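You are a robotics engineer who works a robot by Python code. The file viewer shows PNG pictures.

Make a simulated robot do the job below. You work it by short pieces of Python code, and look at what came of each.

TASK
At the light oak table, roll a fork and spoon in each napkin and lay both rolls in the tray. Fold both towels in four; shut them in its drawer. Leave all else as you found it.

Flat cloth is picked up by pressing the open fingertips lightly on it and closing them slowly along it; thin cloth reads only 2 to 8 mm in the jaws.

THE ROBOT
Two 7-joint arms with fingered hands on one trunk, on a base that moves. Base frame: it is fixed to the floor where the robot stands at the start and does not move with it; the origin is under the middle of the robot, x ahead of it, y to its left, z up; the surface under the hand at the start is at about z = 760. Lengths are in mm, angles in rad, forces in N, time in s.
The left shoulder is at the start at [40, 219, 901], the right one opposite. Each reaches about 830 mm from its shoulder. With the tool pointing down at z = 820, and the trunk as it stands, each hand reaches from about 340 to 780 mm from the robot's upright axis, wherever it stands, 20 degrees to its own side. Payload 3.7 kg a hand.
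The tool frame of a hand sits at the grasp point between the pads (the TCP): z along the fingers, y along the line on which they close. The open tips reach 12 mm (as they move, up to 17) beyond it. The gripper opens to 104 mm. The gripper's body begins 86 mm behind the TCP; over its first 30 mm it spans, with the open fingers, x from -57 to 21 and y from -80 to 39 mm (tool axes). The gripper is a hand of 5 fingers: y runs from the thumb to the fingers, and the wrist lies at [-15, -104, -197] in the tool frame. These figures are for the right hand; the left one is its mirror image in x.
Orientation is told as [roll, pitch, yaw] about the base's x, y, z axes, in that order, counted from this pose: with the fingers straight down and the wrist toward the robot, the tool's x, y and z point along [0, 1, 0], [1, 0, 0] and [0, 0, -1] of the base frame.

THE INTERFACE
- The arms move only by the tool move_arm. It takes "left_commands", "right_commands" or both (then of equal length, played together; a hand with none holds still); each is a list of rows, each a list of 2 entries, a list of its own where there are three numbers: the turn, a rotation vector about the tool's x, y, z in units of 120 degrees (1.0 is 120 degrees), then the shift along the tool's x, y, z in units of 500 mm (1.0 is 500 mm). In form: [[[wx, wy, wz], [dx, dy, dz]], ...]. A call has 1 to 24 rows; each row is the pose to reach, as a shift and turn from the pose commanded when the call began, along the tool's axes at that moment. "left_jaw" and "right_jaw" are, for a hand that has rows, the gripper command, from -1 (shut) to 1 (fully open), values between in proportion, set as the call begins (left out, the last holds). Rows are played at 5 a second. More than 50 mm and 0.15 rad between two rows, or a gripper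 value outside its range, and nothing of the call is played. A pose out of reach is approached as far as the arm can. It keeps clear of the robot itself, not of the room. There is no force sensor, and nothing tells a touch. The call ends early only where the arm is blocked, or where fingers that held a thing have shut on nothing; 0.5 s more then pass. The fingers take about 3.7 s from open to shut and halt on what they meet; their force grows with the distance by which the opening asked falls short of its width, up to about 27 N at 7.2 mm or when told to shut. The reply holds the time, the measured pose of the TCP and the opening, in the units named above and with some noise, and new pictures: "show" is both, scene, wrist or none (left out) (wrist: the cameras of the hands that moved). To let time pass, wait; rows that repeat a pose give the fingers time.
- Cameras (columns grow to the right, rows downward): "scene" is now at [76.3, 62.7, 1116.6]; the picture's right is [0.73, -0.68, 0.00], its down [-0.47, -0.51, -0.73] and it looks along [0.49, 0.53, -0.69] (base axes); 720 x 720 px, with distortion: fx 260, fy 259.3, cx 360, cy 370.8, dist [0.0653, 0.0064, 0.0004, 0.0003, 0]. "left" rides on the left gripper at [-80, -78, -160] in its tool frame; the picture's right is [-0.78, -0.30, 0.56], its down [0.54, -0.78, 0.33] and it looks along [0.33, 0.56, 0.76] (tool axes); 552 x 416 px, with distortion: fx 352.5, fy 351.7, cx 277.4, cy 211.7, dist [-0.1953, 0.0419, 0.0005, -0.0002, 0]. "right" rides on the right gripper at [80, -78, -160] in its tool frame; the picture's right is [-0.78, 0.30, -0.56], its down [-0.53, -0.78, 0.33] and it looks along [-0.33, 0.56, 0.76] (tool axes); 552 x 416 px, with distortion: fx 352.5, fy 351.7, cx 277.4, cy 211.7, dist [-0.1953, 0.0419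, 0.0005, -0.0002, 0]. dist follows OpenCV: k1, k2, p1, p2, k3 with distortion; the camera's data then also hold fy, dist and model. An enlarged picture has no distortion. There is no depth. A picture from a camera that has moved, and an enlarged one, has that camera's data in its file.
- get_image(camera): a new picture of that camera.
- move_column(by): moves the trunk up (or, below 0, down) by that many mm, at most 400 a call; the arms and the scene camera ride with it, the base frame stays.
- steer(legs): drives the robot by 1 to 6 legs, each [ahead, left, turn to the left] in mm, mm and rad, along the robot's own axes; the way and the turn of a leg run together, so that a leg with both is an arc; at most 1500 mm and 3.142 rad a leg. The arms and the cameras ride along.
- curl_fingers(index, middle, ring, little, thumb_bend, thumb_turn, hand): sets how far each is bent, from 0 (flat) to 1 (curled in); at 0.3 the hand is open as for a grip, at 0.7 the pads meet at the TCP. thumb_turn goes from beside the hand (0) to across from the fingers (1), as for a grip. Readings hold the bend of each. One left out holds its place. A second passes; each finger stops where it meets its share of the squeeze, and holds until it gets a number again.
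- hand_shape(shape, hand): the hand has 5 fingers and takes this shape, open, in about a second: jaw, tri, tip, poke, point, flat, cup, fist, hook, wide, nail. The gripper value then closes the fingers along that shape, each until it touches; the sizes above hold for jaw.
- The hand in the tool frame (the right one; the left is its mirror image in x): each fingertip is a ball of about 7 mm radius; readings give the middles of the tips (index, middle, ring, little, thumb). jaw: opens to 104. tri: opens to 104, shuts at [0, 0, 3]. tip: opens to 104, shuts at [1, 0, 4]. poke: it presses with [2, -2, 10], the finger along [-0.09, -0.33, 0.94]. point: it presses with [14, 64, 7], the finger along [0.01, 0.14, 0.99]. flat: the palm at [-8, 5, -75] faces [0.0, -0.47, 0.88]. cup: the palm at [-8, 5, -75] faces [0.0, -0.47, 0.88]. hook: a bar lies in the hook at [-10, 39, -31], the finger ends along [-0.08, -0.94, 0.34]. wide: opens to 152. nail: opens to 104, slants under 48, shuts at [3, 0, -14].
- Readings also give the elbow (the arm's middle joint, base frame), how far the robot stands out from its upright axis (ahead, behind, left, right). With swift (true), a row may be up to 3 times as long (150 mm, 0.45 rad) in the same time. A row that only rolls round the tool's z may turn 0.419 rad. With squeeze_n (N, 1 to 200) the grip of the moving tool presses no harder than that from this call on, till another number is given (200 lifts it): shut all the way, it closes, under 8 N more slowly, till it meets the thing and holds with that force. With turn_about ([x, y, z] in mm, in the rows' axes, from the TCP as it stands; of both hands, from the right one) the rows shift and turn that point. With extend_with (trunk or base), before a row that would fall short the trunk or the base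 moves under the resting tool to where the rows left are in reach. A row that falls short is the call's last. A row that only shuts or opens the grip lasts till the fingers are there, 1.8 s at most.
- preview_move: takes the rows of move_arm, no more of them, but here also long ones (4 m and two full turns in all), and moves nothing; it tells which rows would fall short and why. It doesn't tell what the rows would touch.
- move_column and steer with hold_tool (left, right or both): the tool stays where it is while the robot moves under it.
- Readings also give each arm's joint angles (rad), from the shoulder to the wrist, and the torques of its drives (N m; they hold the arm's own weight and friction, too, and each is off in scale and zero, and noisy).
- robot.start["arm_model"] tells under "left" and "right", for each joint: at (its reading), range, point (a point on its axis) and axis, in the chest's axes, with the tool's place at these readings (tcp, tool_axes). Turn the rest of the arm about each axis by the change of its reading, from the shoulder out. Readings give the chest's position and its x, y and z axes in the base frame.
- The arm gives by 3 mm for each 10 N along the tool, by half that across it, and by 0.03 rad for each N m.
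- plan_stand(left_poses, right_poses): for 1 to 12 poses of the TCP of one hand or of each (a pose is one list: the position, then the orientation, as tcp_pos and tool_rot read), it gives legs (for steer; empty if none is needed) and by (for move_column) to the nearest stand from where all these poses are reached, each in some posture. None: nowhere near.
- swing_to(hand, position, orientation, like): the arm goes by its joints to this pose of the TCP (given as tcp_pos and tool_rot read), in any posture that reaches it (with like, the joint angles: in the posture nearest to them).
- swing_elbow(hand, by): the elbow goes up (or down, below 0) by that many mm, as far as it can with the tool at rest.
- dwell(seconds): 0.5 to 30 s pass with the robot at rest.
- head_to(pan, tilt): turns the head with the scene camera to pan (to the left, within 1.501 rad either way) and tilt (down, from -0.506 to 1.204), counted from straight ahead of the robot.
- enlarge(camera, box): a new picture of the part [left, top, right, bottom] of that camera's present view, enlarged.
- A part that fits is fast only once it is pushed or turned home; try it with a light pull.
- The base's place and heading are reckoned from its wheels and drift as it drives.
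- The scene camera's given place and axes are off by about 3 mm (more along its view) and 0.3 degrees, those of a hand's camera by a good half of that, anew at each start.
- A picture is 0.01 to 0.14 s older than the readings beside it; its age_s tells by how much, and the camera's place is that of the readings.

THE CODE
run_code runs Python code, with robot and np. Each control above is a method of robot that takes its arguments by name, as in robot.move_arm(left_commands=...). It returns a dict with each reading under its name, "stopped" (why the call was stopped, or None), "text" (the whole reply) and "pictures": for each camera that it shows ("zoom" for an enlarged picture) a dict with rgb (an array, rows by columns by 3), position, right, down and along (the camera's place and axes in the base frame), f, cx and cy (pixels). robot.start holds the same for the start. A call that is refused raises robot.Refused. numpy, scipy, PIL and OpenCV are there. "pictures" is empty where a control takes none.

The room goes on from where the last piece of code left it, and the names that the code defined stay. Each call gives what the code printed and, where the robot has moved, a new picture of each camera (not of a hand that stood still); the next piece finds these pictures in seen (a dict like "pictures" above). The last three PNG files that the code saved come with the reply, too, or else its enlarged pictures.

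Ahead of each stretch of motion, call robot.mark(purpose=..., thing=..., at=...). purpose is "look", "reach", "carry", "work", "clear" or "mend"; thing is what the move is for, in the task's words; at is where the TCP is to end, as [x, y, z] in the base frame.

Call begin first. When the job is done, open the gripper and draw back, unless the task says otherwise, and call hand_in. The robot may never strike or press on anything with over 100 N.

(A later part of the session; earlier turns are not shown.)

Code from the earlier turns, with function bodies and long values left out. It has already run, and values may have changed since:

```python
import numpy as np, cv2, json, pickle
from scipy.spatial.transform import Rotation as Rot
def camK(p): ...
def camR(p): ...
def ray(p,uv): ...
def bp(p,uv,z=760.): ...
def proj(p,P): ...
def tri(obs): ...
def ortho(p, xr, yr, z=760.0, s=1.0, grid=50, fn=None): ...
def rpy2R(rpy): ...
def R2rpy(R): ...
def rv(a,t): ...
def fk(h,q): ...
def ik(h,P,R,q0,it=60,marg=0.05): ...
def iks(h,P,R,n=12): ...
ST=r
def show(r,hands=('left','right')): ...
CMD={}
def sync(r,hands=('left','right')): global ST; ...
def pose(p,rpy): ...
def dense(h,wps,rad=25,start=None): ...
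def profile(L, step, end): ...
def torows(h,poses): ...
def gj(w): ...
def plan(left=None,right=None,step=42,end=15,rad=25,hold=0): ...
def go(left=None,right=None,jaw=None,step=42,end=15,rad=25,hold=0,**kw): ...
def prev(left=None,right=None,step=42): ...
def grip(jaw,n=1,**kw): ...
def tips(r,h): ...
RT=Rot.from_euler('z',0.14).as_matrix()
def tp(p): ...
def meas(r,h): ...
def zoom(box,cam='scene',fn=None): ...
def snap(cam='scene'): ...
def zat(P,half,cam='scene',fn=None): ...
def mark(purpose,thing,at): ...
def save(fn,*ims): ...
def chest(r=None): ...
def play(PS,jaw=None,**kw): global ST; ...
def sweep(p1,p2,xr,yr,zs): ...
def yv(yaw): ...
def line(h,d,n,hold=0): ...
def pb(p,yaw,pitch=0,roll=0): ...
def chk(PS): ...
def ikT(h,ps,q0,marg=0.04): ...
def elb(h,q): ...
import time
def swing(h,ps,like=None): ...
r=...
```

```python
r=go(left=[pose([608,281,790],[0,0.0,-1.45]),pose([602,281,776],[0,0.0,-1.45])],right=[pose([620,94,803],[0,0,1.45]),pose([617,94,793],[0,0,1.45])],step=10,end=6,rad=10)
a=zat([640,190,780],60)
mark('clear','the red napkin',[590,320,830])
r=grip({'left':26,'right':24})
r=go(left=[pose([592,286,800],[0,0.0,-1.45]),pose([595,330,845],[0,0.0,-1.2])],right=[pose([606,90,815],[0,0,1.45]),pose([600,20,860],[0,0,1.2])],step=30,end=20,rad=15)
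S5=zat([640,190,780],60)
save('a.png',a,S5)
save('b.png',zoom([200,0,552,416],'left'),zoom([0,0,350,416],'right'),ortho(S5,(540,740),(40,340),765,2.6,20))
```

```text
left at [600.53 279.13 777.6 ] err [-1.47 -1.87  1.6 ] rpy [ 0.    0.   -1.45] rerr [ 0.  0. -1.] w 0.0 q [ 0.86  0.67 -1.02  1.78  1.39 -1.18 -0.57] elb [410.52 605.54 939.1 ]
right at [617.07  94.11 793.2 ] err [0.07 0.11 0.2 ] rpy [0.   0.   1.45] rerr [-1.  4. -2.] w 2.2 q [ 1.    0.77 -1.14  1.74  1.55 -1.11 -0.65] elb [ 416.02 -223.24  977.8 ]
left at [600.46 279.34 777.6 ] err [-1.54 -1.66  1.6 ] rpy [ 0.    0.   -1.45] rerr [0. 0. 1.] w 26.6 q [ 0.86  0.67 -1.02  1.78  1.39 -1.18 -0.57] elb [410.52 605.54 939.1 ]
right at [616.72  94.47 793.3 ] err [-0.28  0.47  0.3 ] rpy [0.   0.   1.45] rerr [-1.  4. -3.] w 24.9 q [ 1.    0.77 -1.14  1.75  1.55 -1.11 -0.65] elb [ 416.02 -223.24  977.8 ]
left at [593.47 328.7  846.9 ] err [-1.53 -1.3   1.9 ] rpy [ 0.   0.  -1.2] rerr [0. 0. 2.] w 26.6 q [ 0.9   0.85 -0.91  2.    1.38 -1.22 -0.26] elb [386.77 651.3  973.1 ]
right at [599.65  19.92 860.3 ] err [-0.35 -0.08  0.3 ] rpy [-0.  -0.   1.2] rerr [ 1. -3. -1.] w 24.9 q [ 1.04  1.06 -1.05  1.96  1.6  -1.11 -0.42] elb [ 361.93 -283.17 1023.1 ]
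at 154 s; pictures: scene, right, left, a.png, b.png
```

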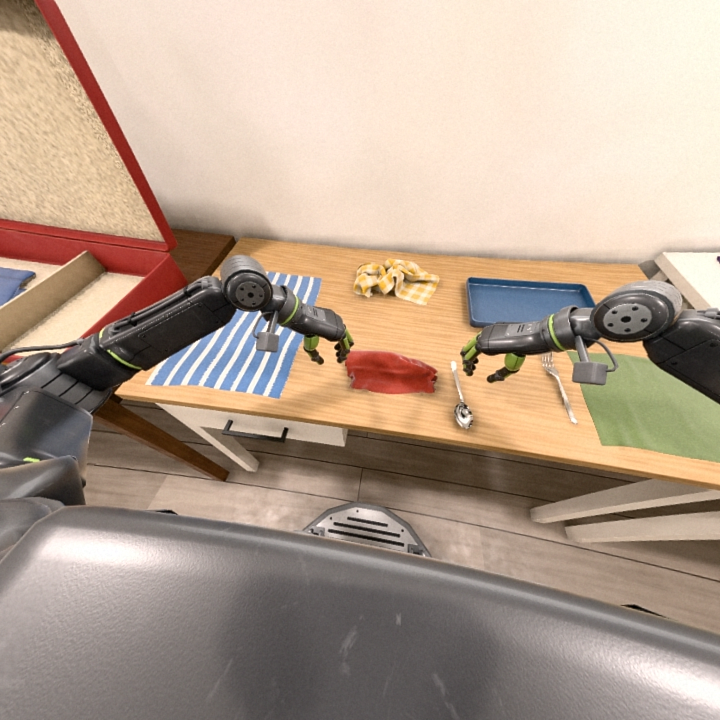

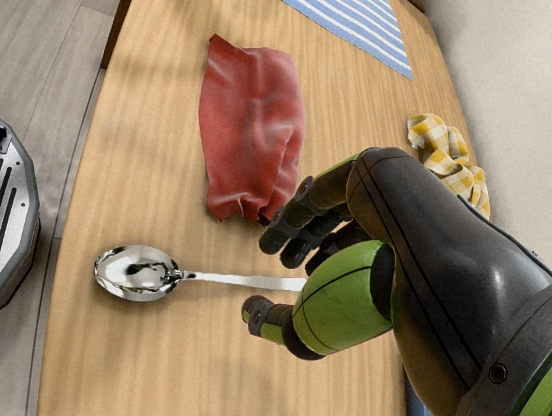

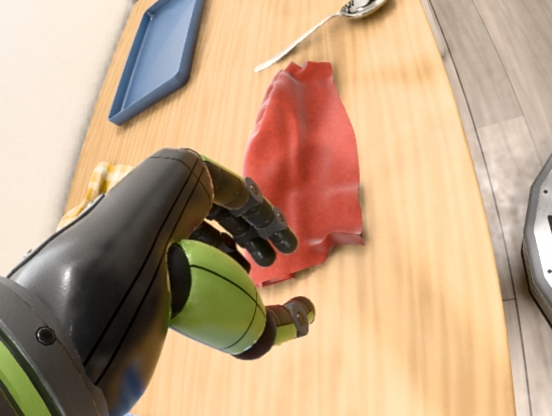

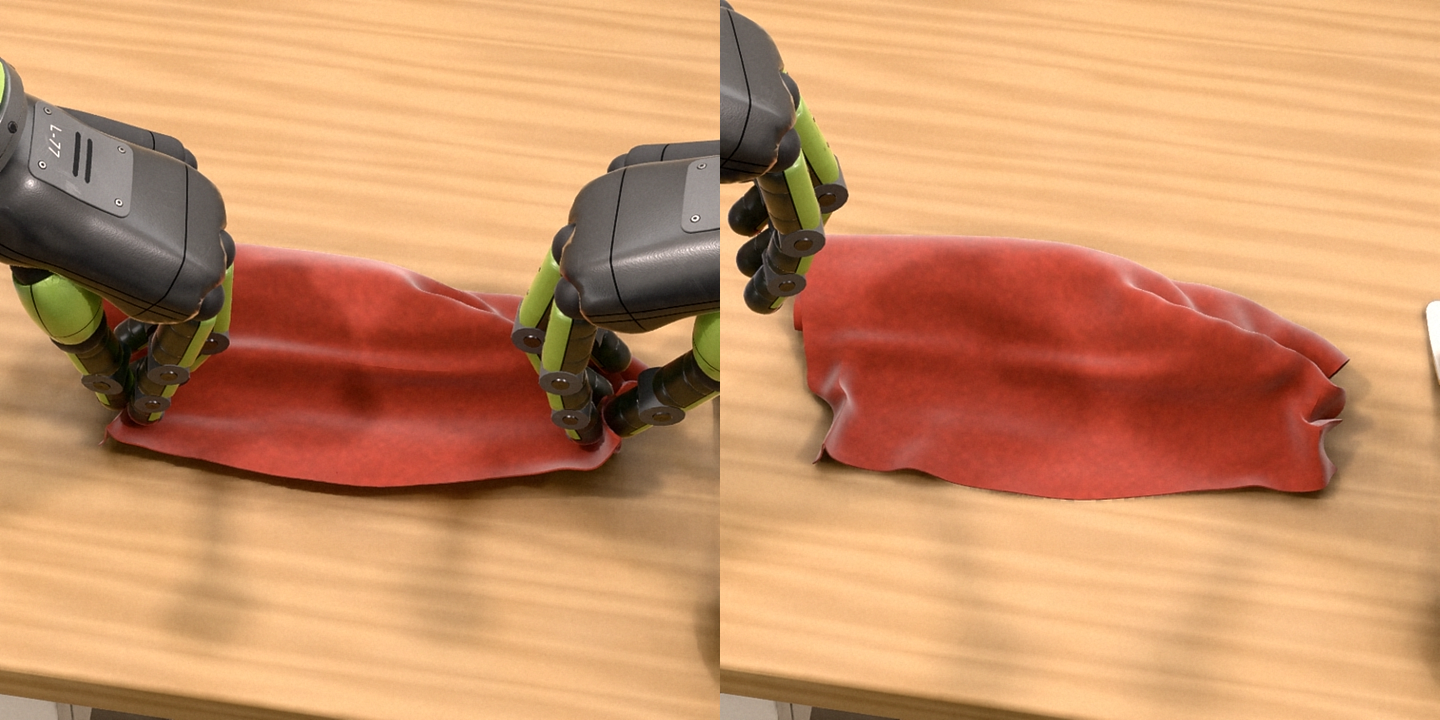

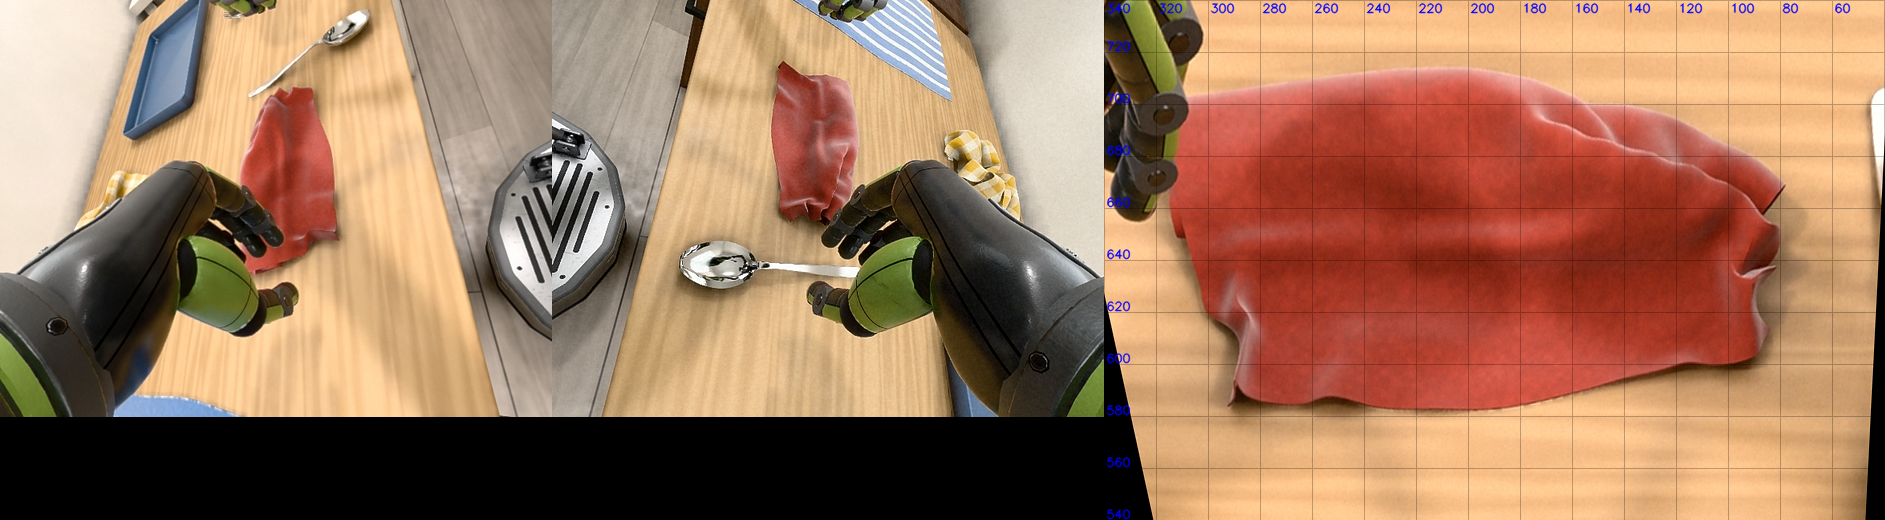

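```python
print(CMD['left'][0],CMD['right'][0],ST['clock'])
a=zoom([180,110,340,230],'right');b=zoom([180,20,340,140],'right');c=zoom([220,40,400,175],'left');d=zoom([220,165,400,300],'left')
save('a.png',a,b);save('b.png',c,d);save('c.png',zat([650,130,775],28),zat([650,250,775],28))
```

```text
[595. 330. 845.] [600.  20. 860.] 153.9
at 154 s; pictures: a.png, b.png, c.png
```

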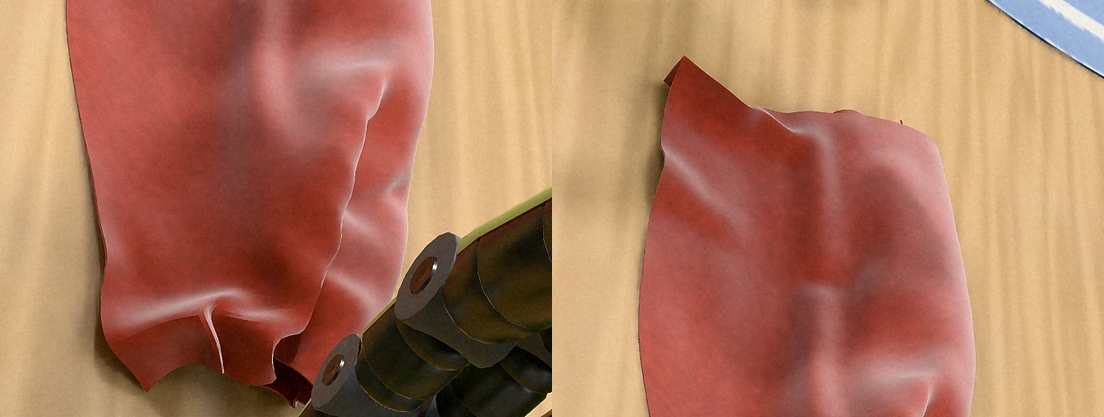

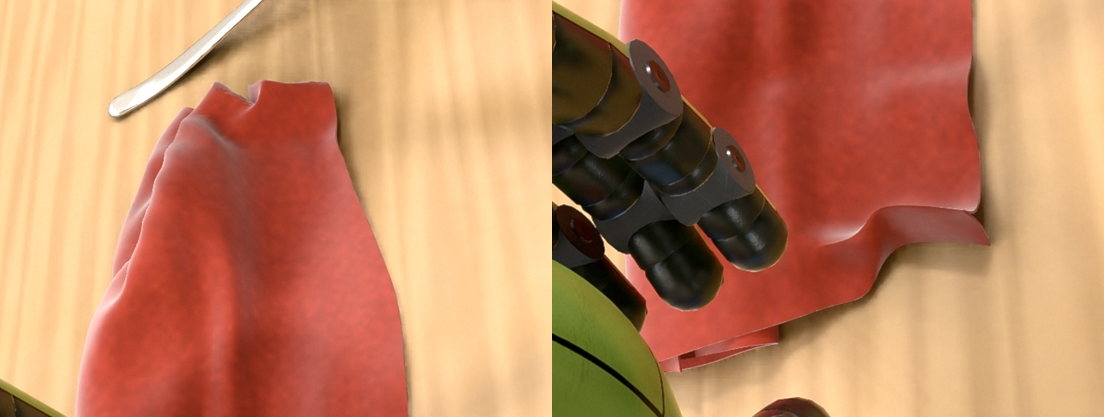

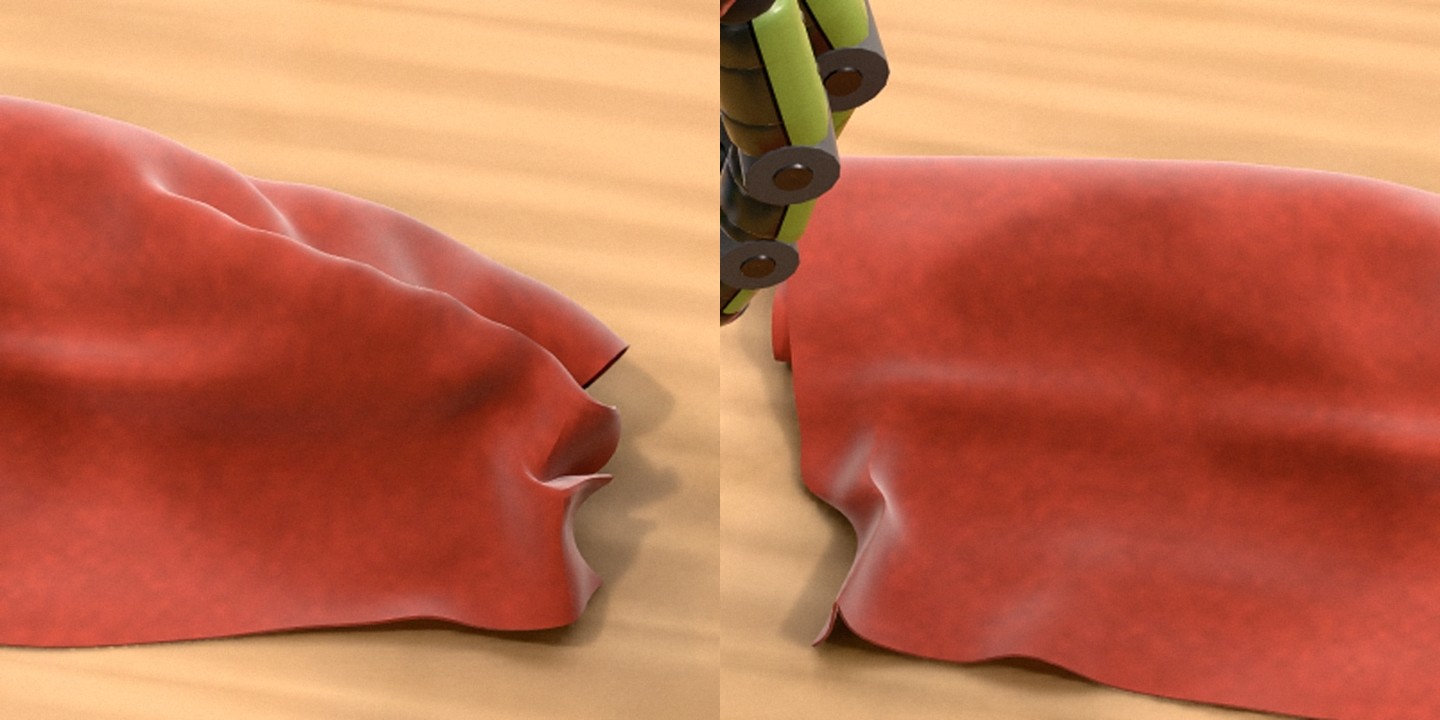

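```python
mark('reach','the red roll',[669,250,768])
r=robot.hand_shape(shape='tri',hand='left');r=robot.hand_shape(shape='tri',hand='right')
PS=plan(left=[pb([669,252,825],-0.35,0,-0.25)],right=[pb([655,138,830],0.17,0,0.25)],step=36,end=15)
if chk(PS):
    r=play(PS,jaw={'left':62,'right':70})
    print(tips(r,'left')[[0,1,4]],tips(r,'right')[[0,1,4]])
    save('a.png',ortho(snap('left'),(560,740),(50,340),768,2.8,20),ortho(snap('right'),(560,740),(50,340),772,2.8,20))
    save('b.png',zat([650,190,850],110))
```

```text
left at [667.02 250.78 826.1 ] err [-1.98 -1.22  1.1 ] rpy [-0.24 -0.08 -0.34] rerr [-1.  6. -1.] w 61.6 q [ 0.8   0.56 -0.9   1.91  0.7  -1.22  0.76] elb [413.79 577.91 915.9 ]
right at [654.62 138.41 829.7 ] err [-0.38  0.41 -0.3 ] rpy [ 0.25 -0.04  0.16] rerr [ 1.  2. -1.] w 69.7 q [ 0.94  0.67 -1.1   2.    0.67 -1.25  1.11] elb [ 423.52 -197.94  955.1 ]
[[699.2  228.9  827.08]
 [706.52 245.68 823.56]
 [630.48 263.59 819.83]] [[695.06 155.41 828.72]
 [697.56 137.47 825.25]
 [612.49 131.81 824.89]]
at 158 s; pictures: scene, right, left, a.png, b.png
```

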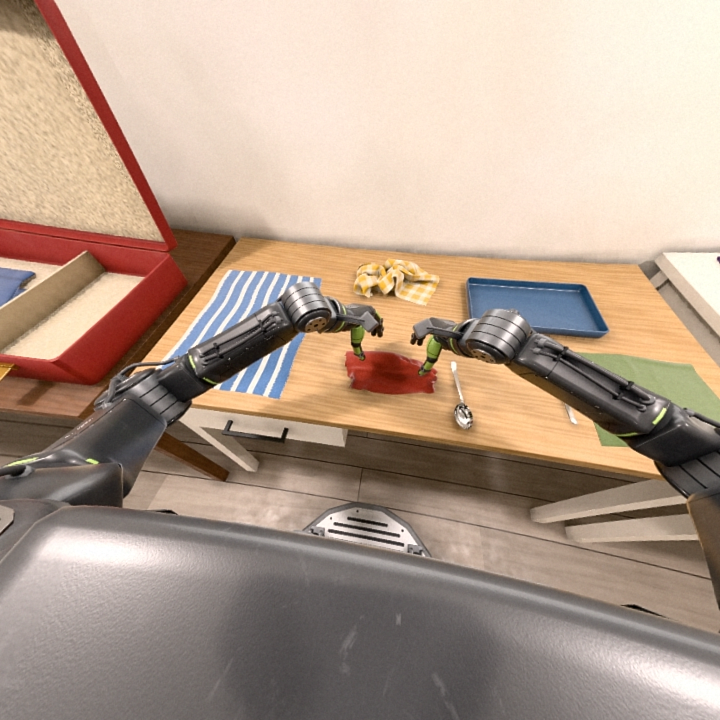

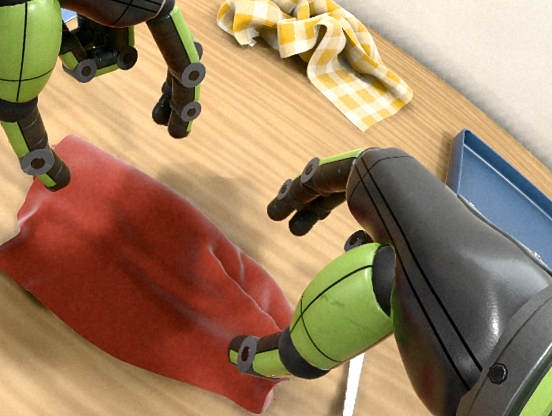

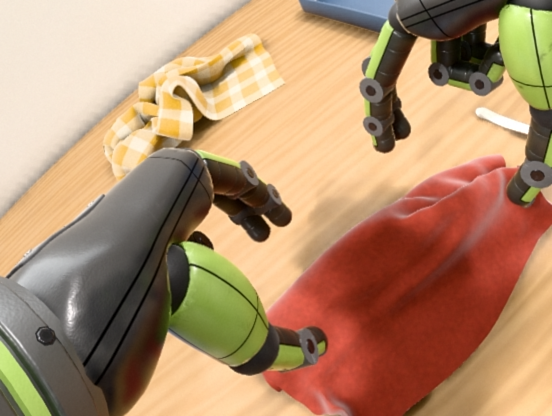

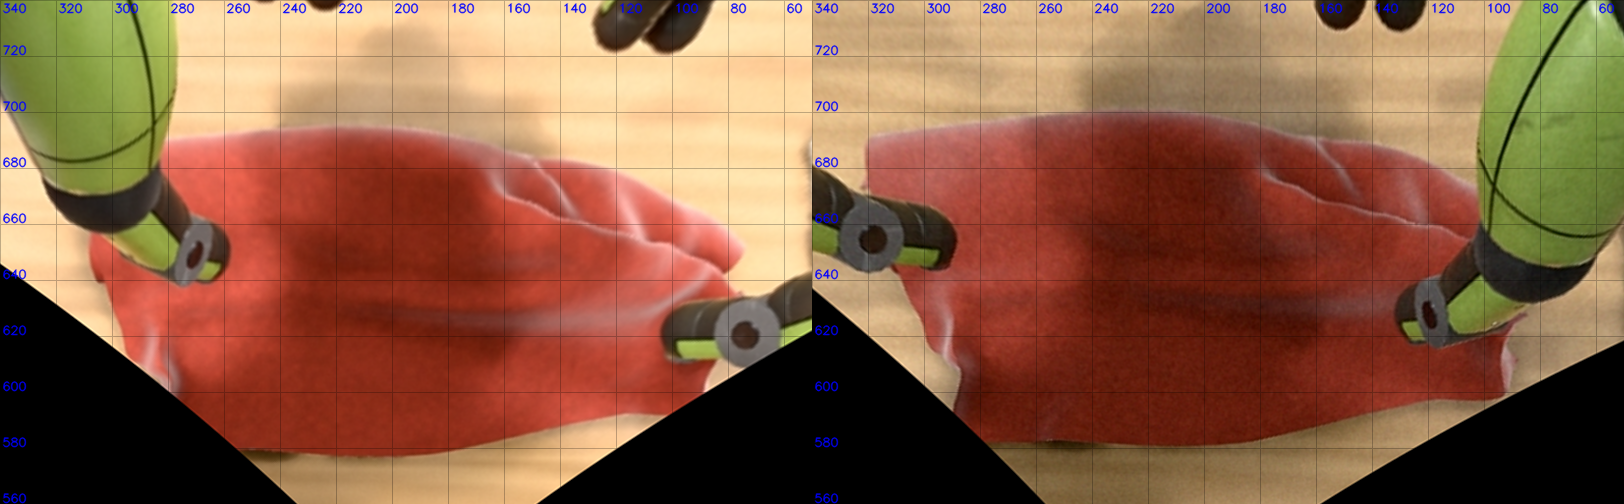

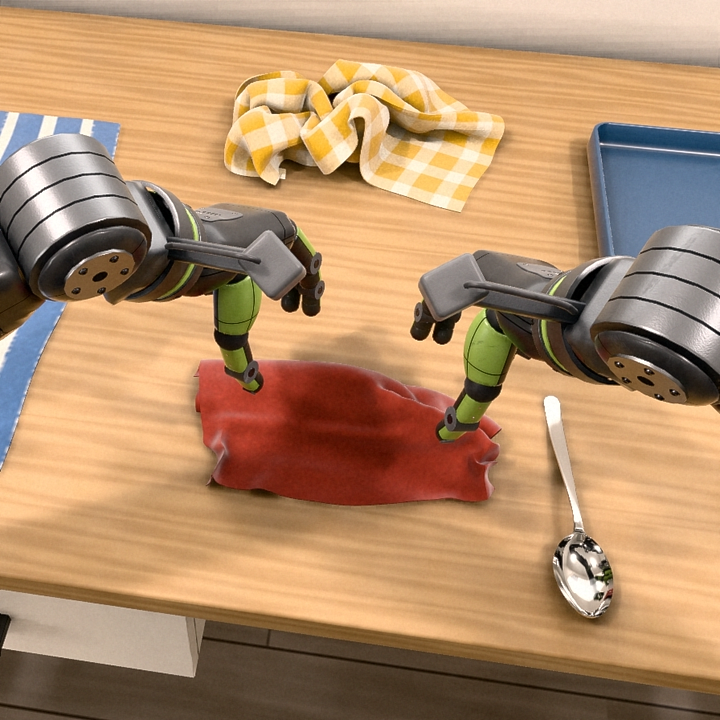

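```python
PS=plan(left=[pb([665,248,769],-0.32,0.07,-0.22)],right=[pb([655,140,774.5],0.15,0.03,0.22)],step=18,end=4)
if chk(PS):
    r=play(PS,jaw={'left':68,'right':70})
    print(tips(r,'left')[[0,1,4]],tips(r,'right')[[0,1,4]])
    save('a.png',zoom([120,80,500,416],'left'),zoom([50,80,430,416],'right'),zat([650,190,790],70))
```

```text
left at [663.2  246.57 770.8 ] err [-1.8  -1.43  1.8 ] rpy [-0.23 -0.01 -0.33] rerr [-4. -2.  2.] w 67.8 q [ 0.75  0.53 -0.97  1.81  0.67 -1.16  0.76] elb [408.45 568.67 903.1 ]
right at [654.97 140.18 776.  ] err [-0.03  0.18  1.5 ] rpy [ 0.22 -0.    0.16] rerr [ 0. -1.  4.] w 69.7 q [ 0.86  0.63 -1.14  1.92  0.59 -1.19  1.1 ] elb [ 416.86 -187.91  934.1 ]
[[698.76 223.7  769.64]
 [705.06 241.03 765.45]
 [621.74 259.38 766.75]] [[695.48 156.81 773.26]
 [697.75 138.75 770.28]
 [612.67 133.77 772.67]]
at 160 s; pictures: scene, right, left, a.png
```

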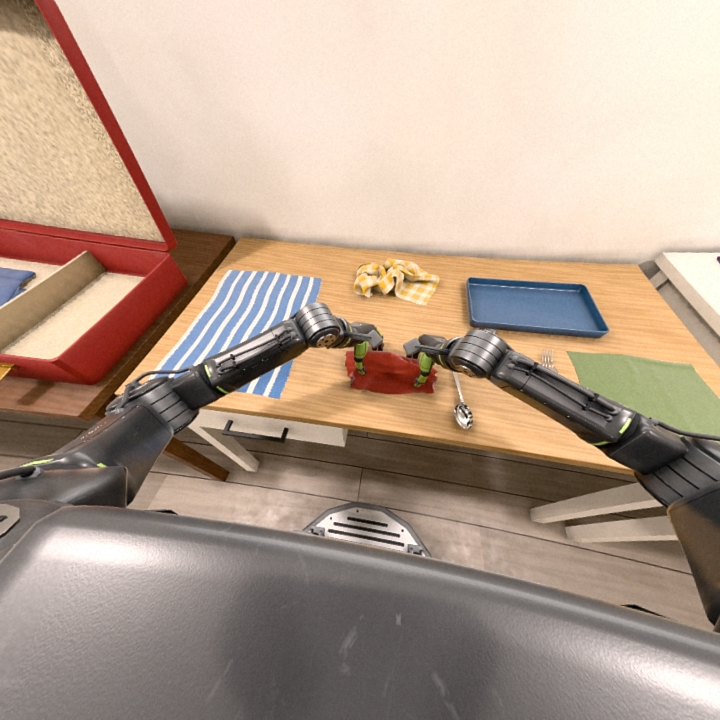

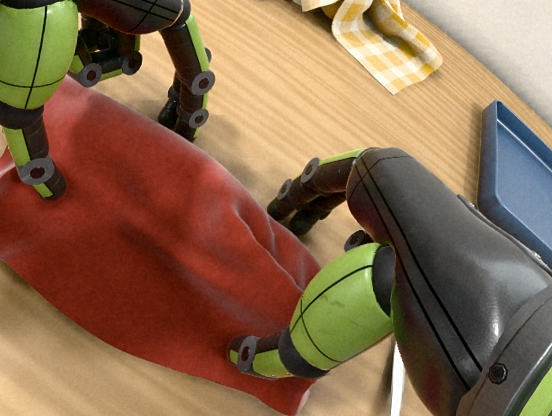

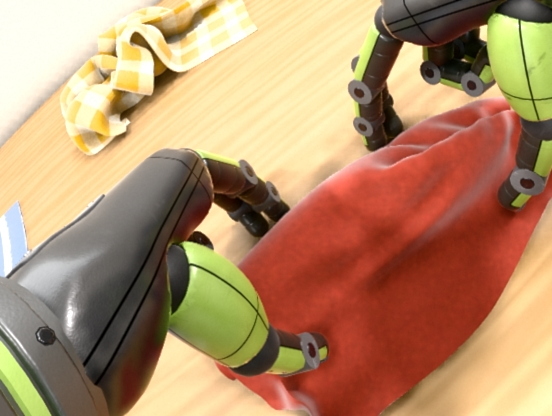

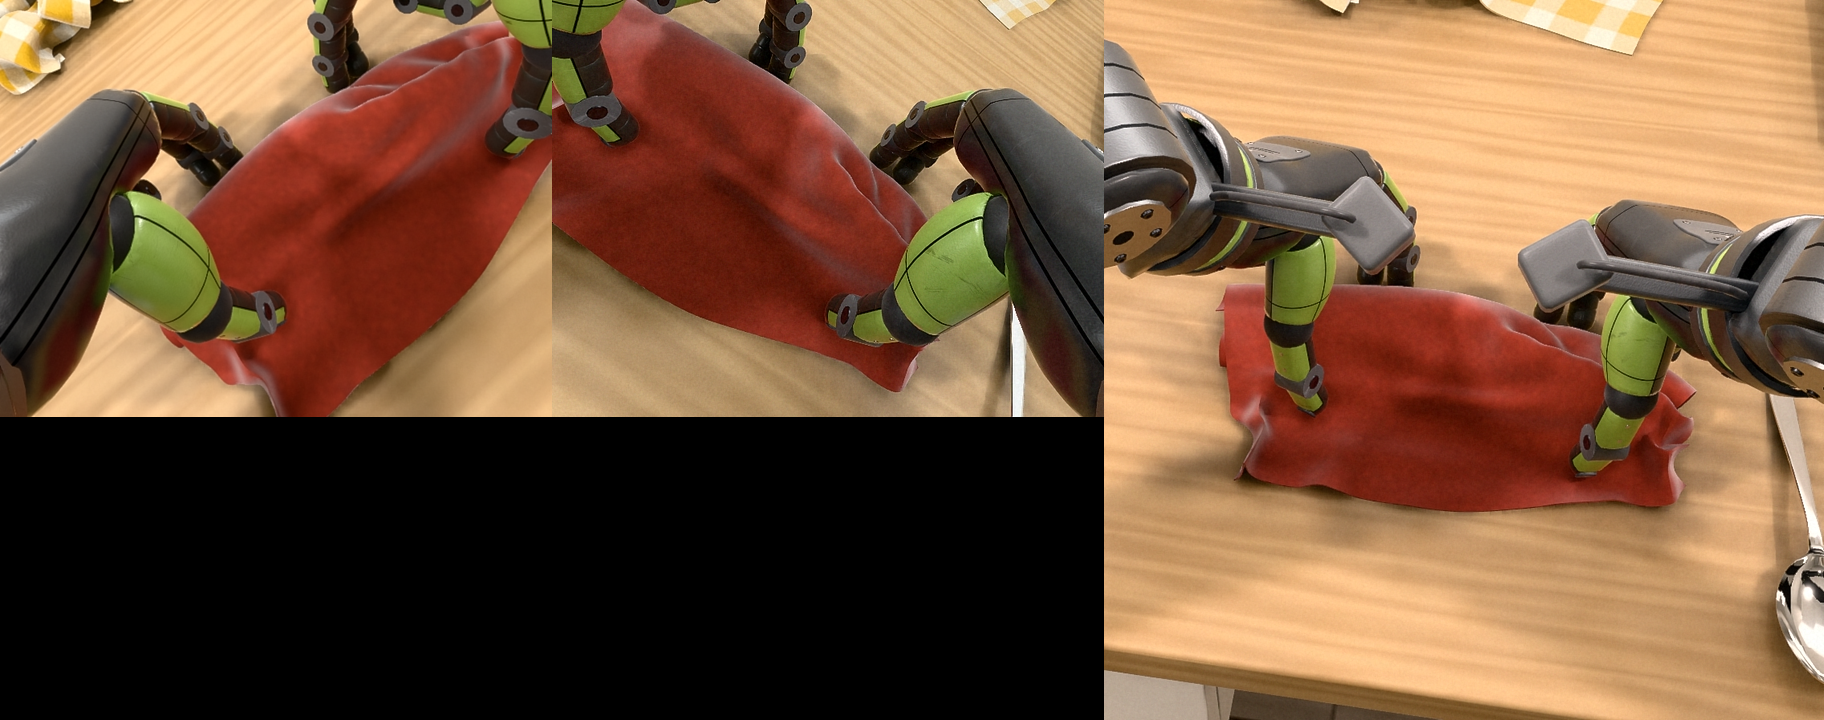

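```python
r=play({'left':line('left',[0,0,-2],3,10),'right':line('right',[0,0,0],3,10)},jaw={'left':0,'right':0},squeeze_n=16)
print(r['left_fingertips'],r['right_fingertips'])
save('a.png',zoom([120,80,500,416],'left'),zoom([50,80,430,416],'right'),zat([650,190,790],70))
```

```text
left at [663.99 246.46 769.5 ] err [-1.01 -1.54  2.5 ] rpy [-0.23 -0.01 -0.32] rerr [-4. -2.  7.] w 0.0 q [ 0.75  0.53 -0.97  1.81  0.66 -1.16  0.76] elb [407.87 567.44 902.1 ]
right at [654.22 140.58 776.9 ] err [-0.78  0.58  2.4 ] rpy [ 0.22 -0.    0.16] rerr [ 0. -0.  7.] w 3.6 q [ 0.86  0.63 -1.14  1.92  0.59 -1.19  1.09] elb [ 418.05 -188.08  934.2 ]
[[-10.7, 4.0, 5.0], [11.4, -3.1, 1.5], [24.8, -3.5, -66.5], [36.7, -5.7, -71.0], [-6.5, -14.7, 4.1]] [[8.0, 6.0, 1.9], [-8.5, 5.4, 4.3], [-25.4, -3.5, -65.5], [-37.0, -5.7, -70.5], [-0.4, -12.5, 2.5]]
at 166 s; pictures: scene, right, left, a.png
```

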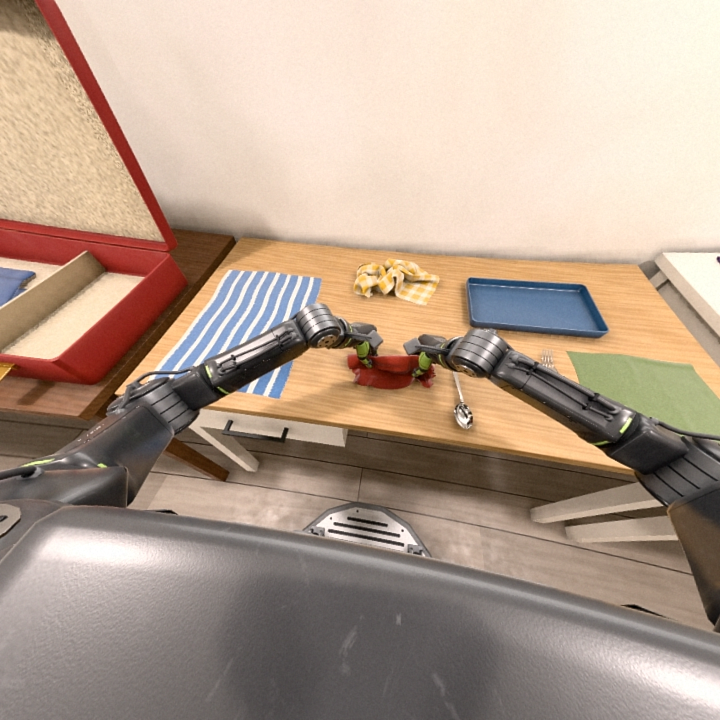

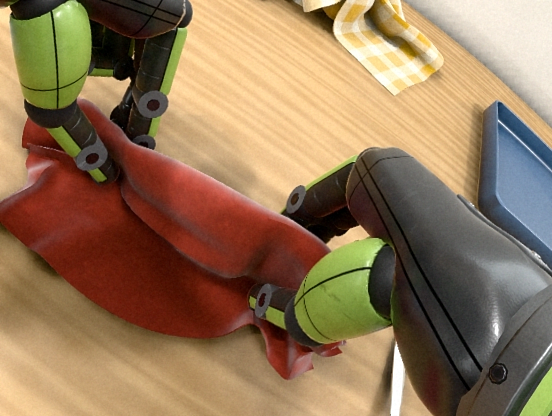

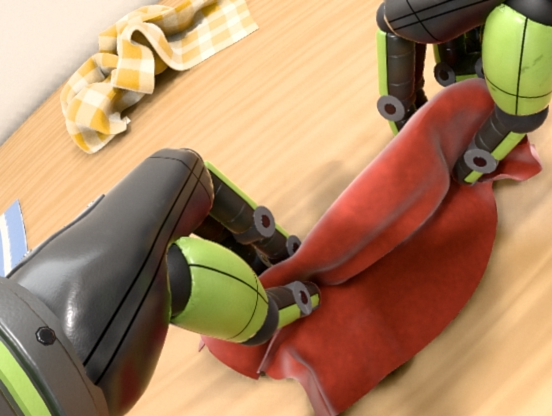

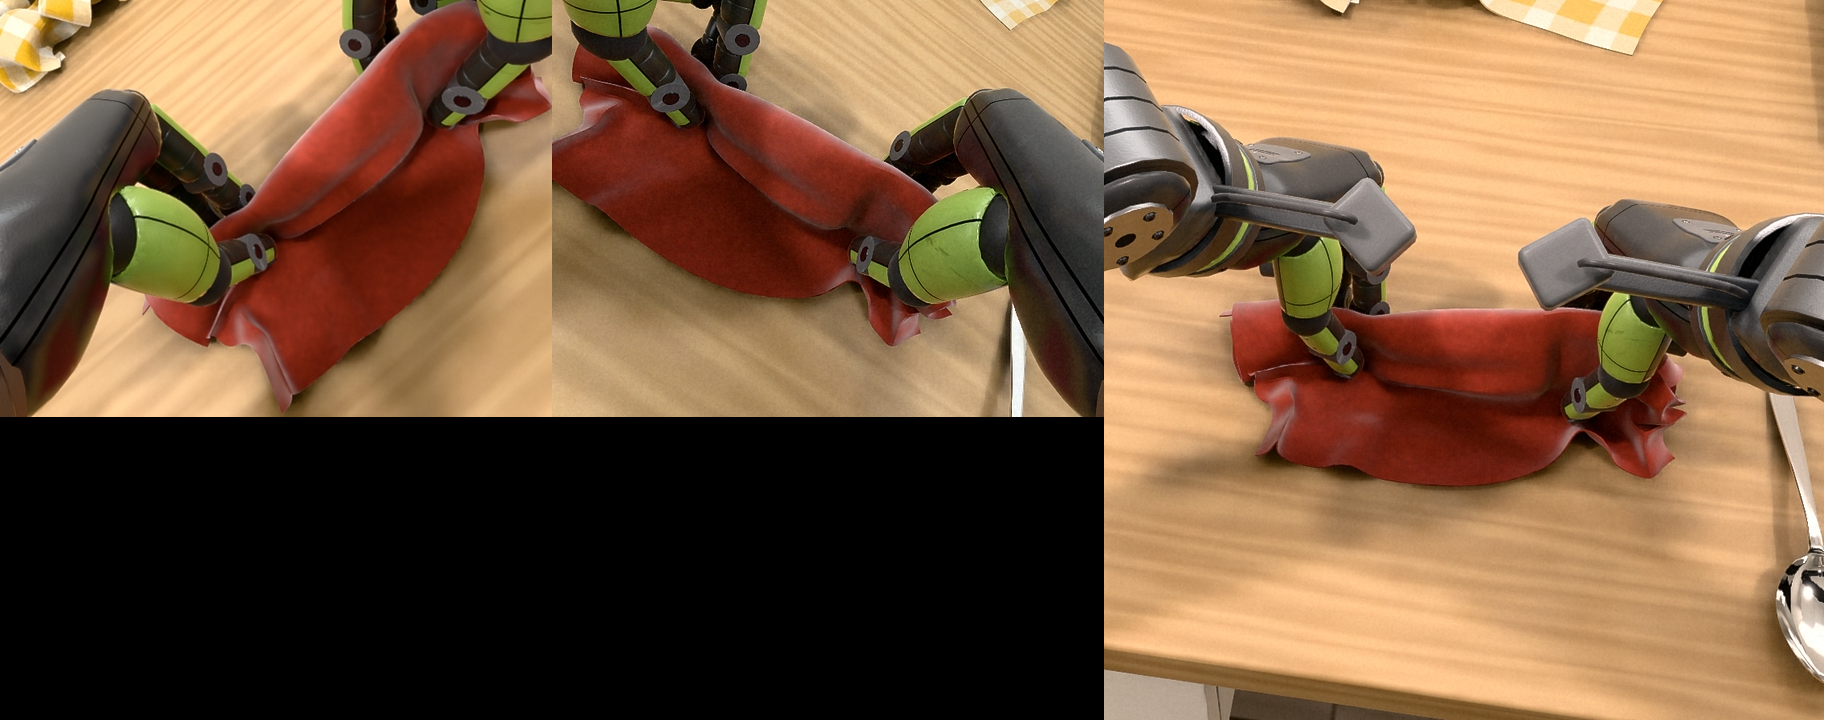

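```python
mark('carry','the red roll, to the tray',[665,248,845])
r=play({'left':line('left',[0,0,36],5,0),'right':line('right',[0,0,34],5,0)})
time.sleep(0.5)
print(r['left_fingertips'],r['right_fingertips'])
save('a.png',zoom([120,80,500,416],'left'),zoom([50,80,430,416],'right'),zat([650,190,800],70))
```

```text
left at [663.39 246.54 804.1 ] err [-1.61 -1.46  1.1 ] rpy [-0.23 -0.01 -0.32] rerr [-2. -3.  7.] w 0.0 q [ 0.8   0.53 -0.94  1.86  0.7  -1.25  0.78] elb [418.27 568.09 913.8 ]
right at [654.18 140.29 807.9 ] err [-0.82  0.29 -0.6 ] rpy [0.22 0.   0.16] rerr [-1.  4.  3.] w 3.1 q [ 0.93  0.64 -1.13  1.96  0.66 -1.26  1.1 ] elb [ 426.69 -190.51  948.8 ]
[[-12.3, 3.2, 4.2], [11.3, -3.8, 0.6], [24.8, -3.5, -66.5], [36.7, -5.7, -71.0], [-6.5, -14.7, 4.1]] [[8.1, 7.1, 1.9], [-8.7, 6.2, 5.1], [-25.4, -3.5, -65.5], [-37.0, -5.7, -70.5], [-0.4, -12.5, 2.5]]
at 168 s; pictures: scene, right, left, a.png
```

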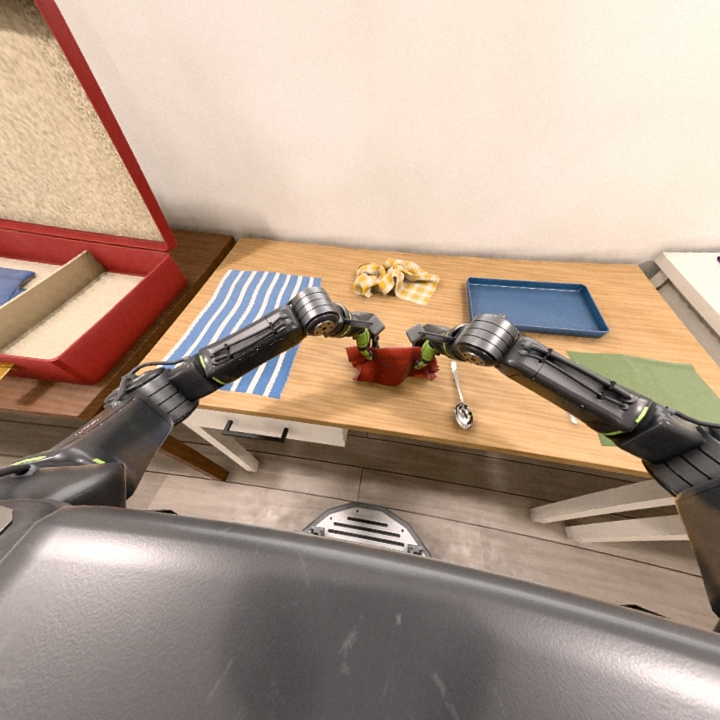

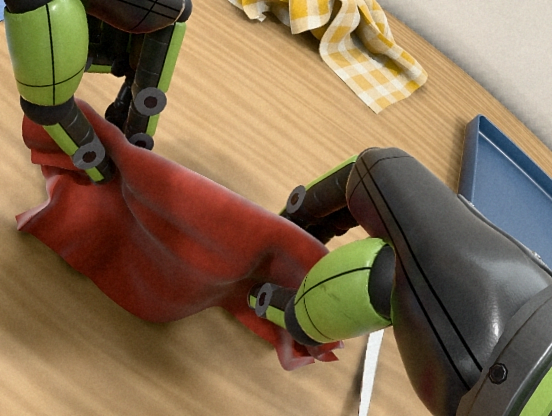

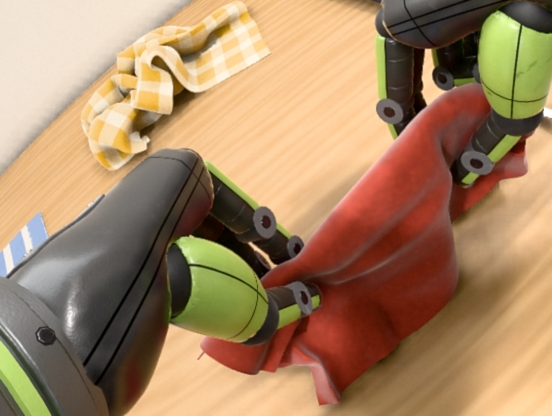

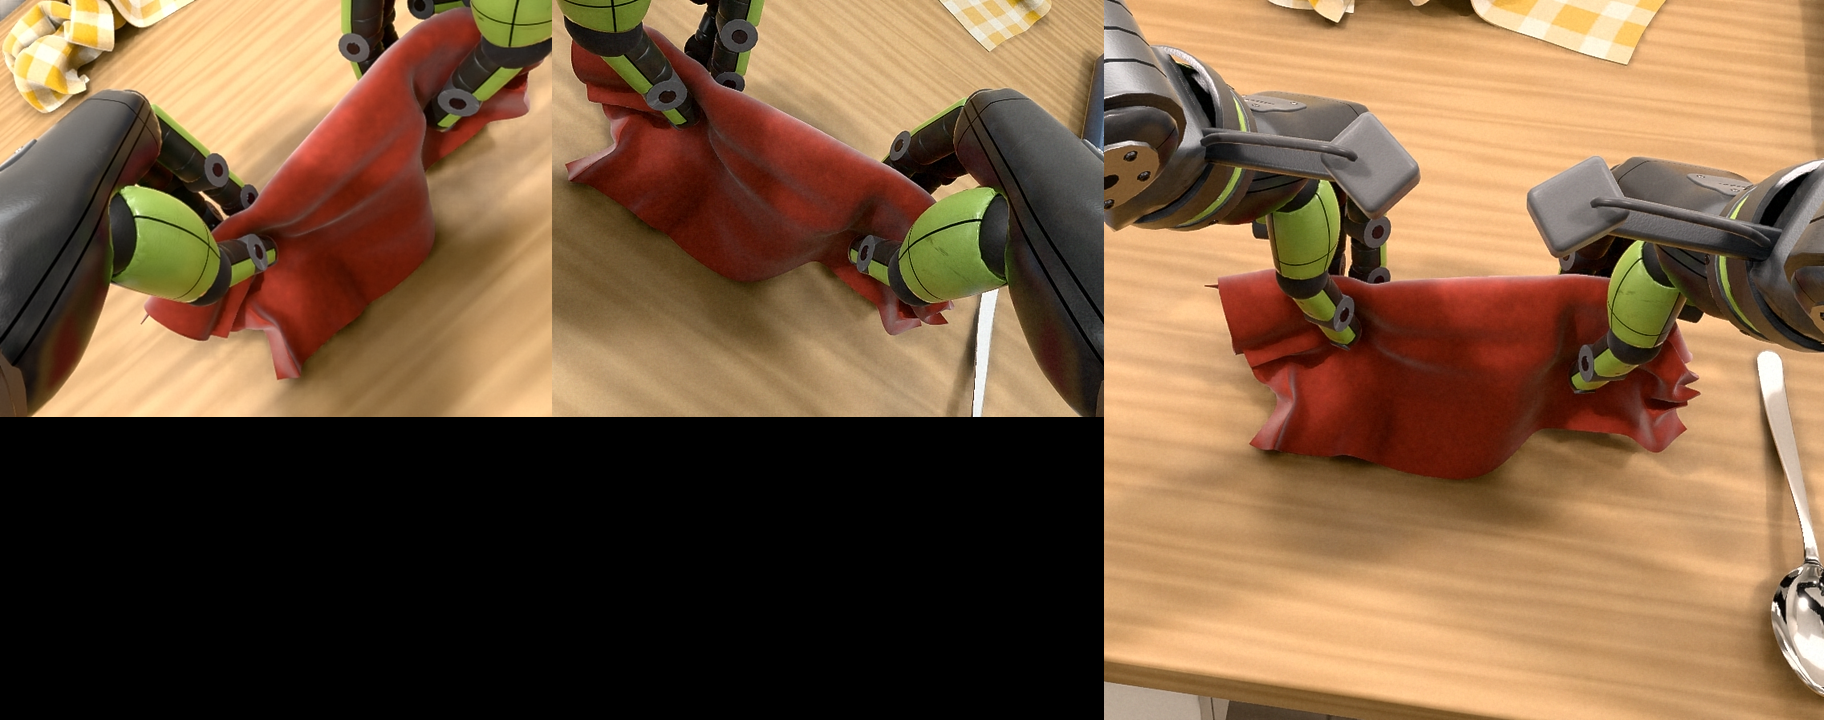

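```python
r=play({'left':line('left',[10,0,66],4,0),'right':line('right',[10,0,66],4,0)})
def drive(legs,**kw):
    global ST
    old={h:meas(ST,h) for h in CMD};c0,Rc0=chest();b0=np.array(ST['robot x, y, heading'])
    r=robot.steer(legs=legs,**kw);ST=r;b1=np.array(r['robot x, y, heading'])
    if 'hold_tool' not in kw:
        Rz=Rot.from_euler('z',b1[2]-b0[2]).as_matrix();p0=RT.T@np.r_[b0[:2],0];p1=RT.T@np.r_[b1[:2],0]
        for h in CMD: CMD[h]=(p1+Rz@(CMD[h][0]-p0),Rz@CMD[h][1])
    print(r['stopped'],'base',RT.T@np.r_[b1[:2],0],'hd',b1[2]-0.14,'chest',chest()[0],{h:meas(r,h)[0]-CMD[h][0] for h in CMD},r['left_gripper_width'],r['right_gripper_width'])
    return r
a=zat([670,190,860],75);save('a.png',a)
print(r['left_fingertips'],r['right_fingertips'])
```

```text
left at [673.72 246.7  870.3 ] err [-1.28 -1.3   1.3 ] rpy [-0.23 -0.   -0.32] rerr [ 0. -1.  8.] w 0.0 q [ 0.93  0.5  -0.88  1.87  0.81 -1.39  0.78] elb [443.85 562.57 942.  ]
right at [664.46 140.15 874.7 ] err [-0.54  0.15  0.2 ] rpy [0.22 0.   0.16] rerr [-3.  3.  5.] w 2.2 q [ 1.05  0.62 -1.05  1.97  0.79 -1.39  1.07] elb [ 447.64 -185.18  975.9 ]
[[-12.3, 3.2, 4.2], [10.8, -4.4, 1.1], [24.8, -3.5, -66.5], [36.7, -5.7, -71.0], [-6.5, -14.7, 4.1]] [[8.1, 7.1, 1.9], [-7.9, 5.5, 5.4], [-25.4, -3.5, -65.5], [-37.0, -5.7, -70.5], [-0.4, -12.5, 2.5]]
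at 172 s; pictures: scene, right, left, a.png
```

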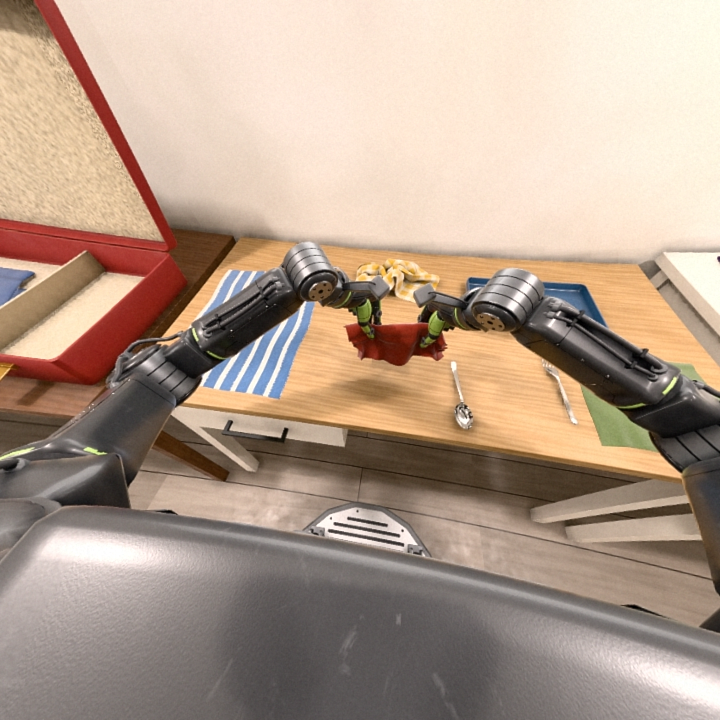

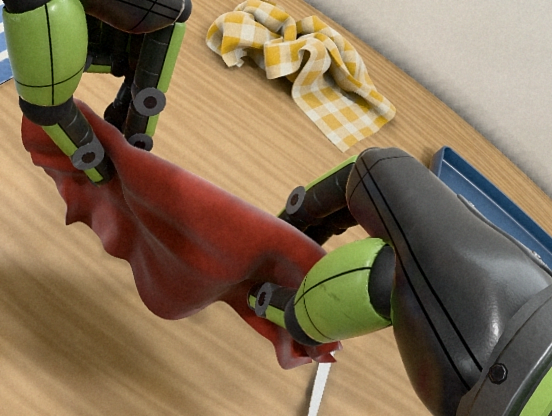

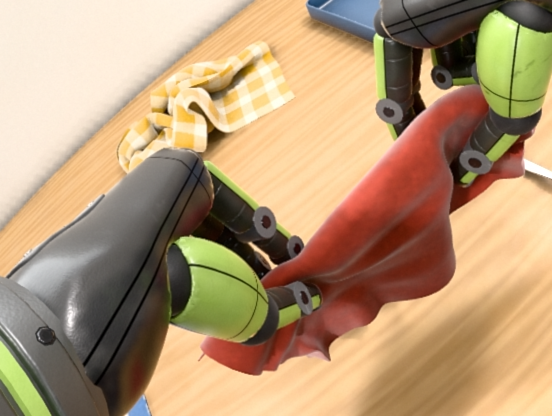

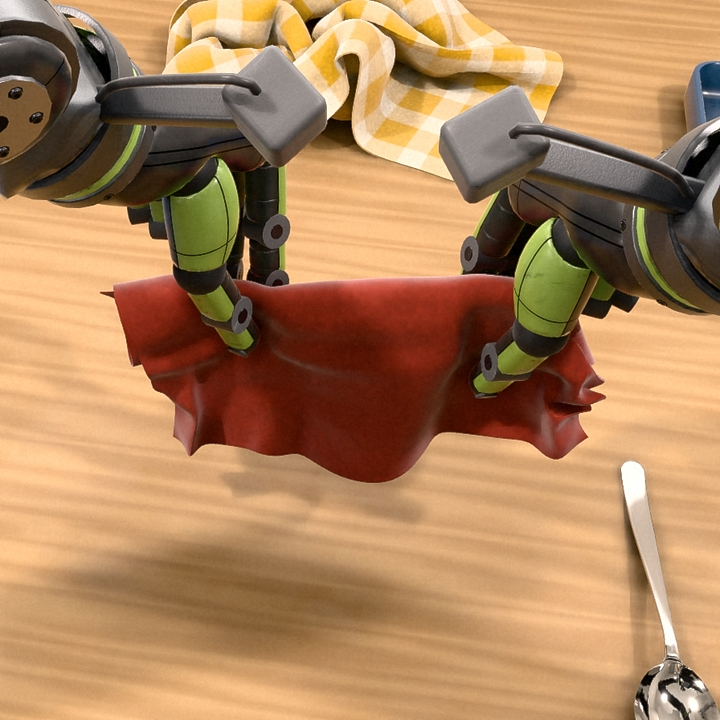

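```python
mark('carry','the red roll, to the tray',[745,-130,870])
r=drive([[70,-378,0]])
S6=snap()
save('a.png',ortho(S6,(480,1150),(-560,200),765,1.2,50),zat([900,-180,790],100))
```

```text
None base [ 240.23 -172.11    0.  ] hd 0.002999999999999975 chest [ 242.58 -172.64 1100.5 ] {'left': array([-0.77, -0.14,  1.1 ]), 'right': array([ 0.04,  1.28, -0.1 ])} 0.0 2.2
at 175 s; pictures: scene, right, left, a.png
```

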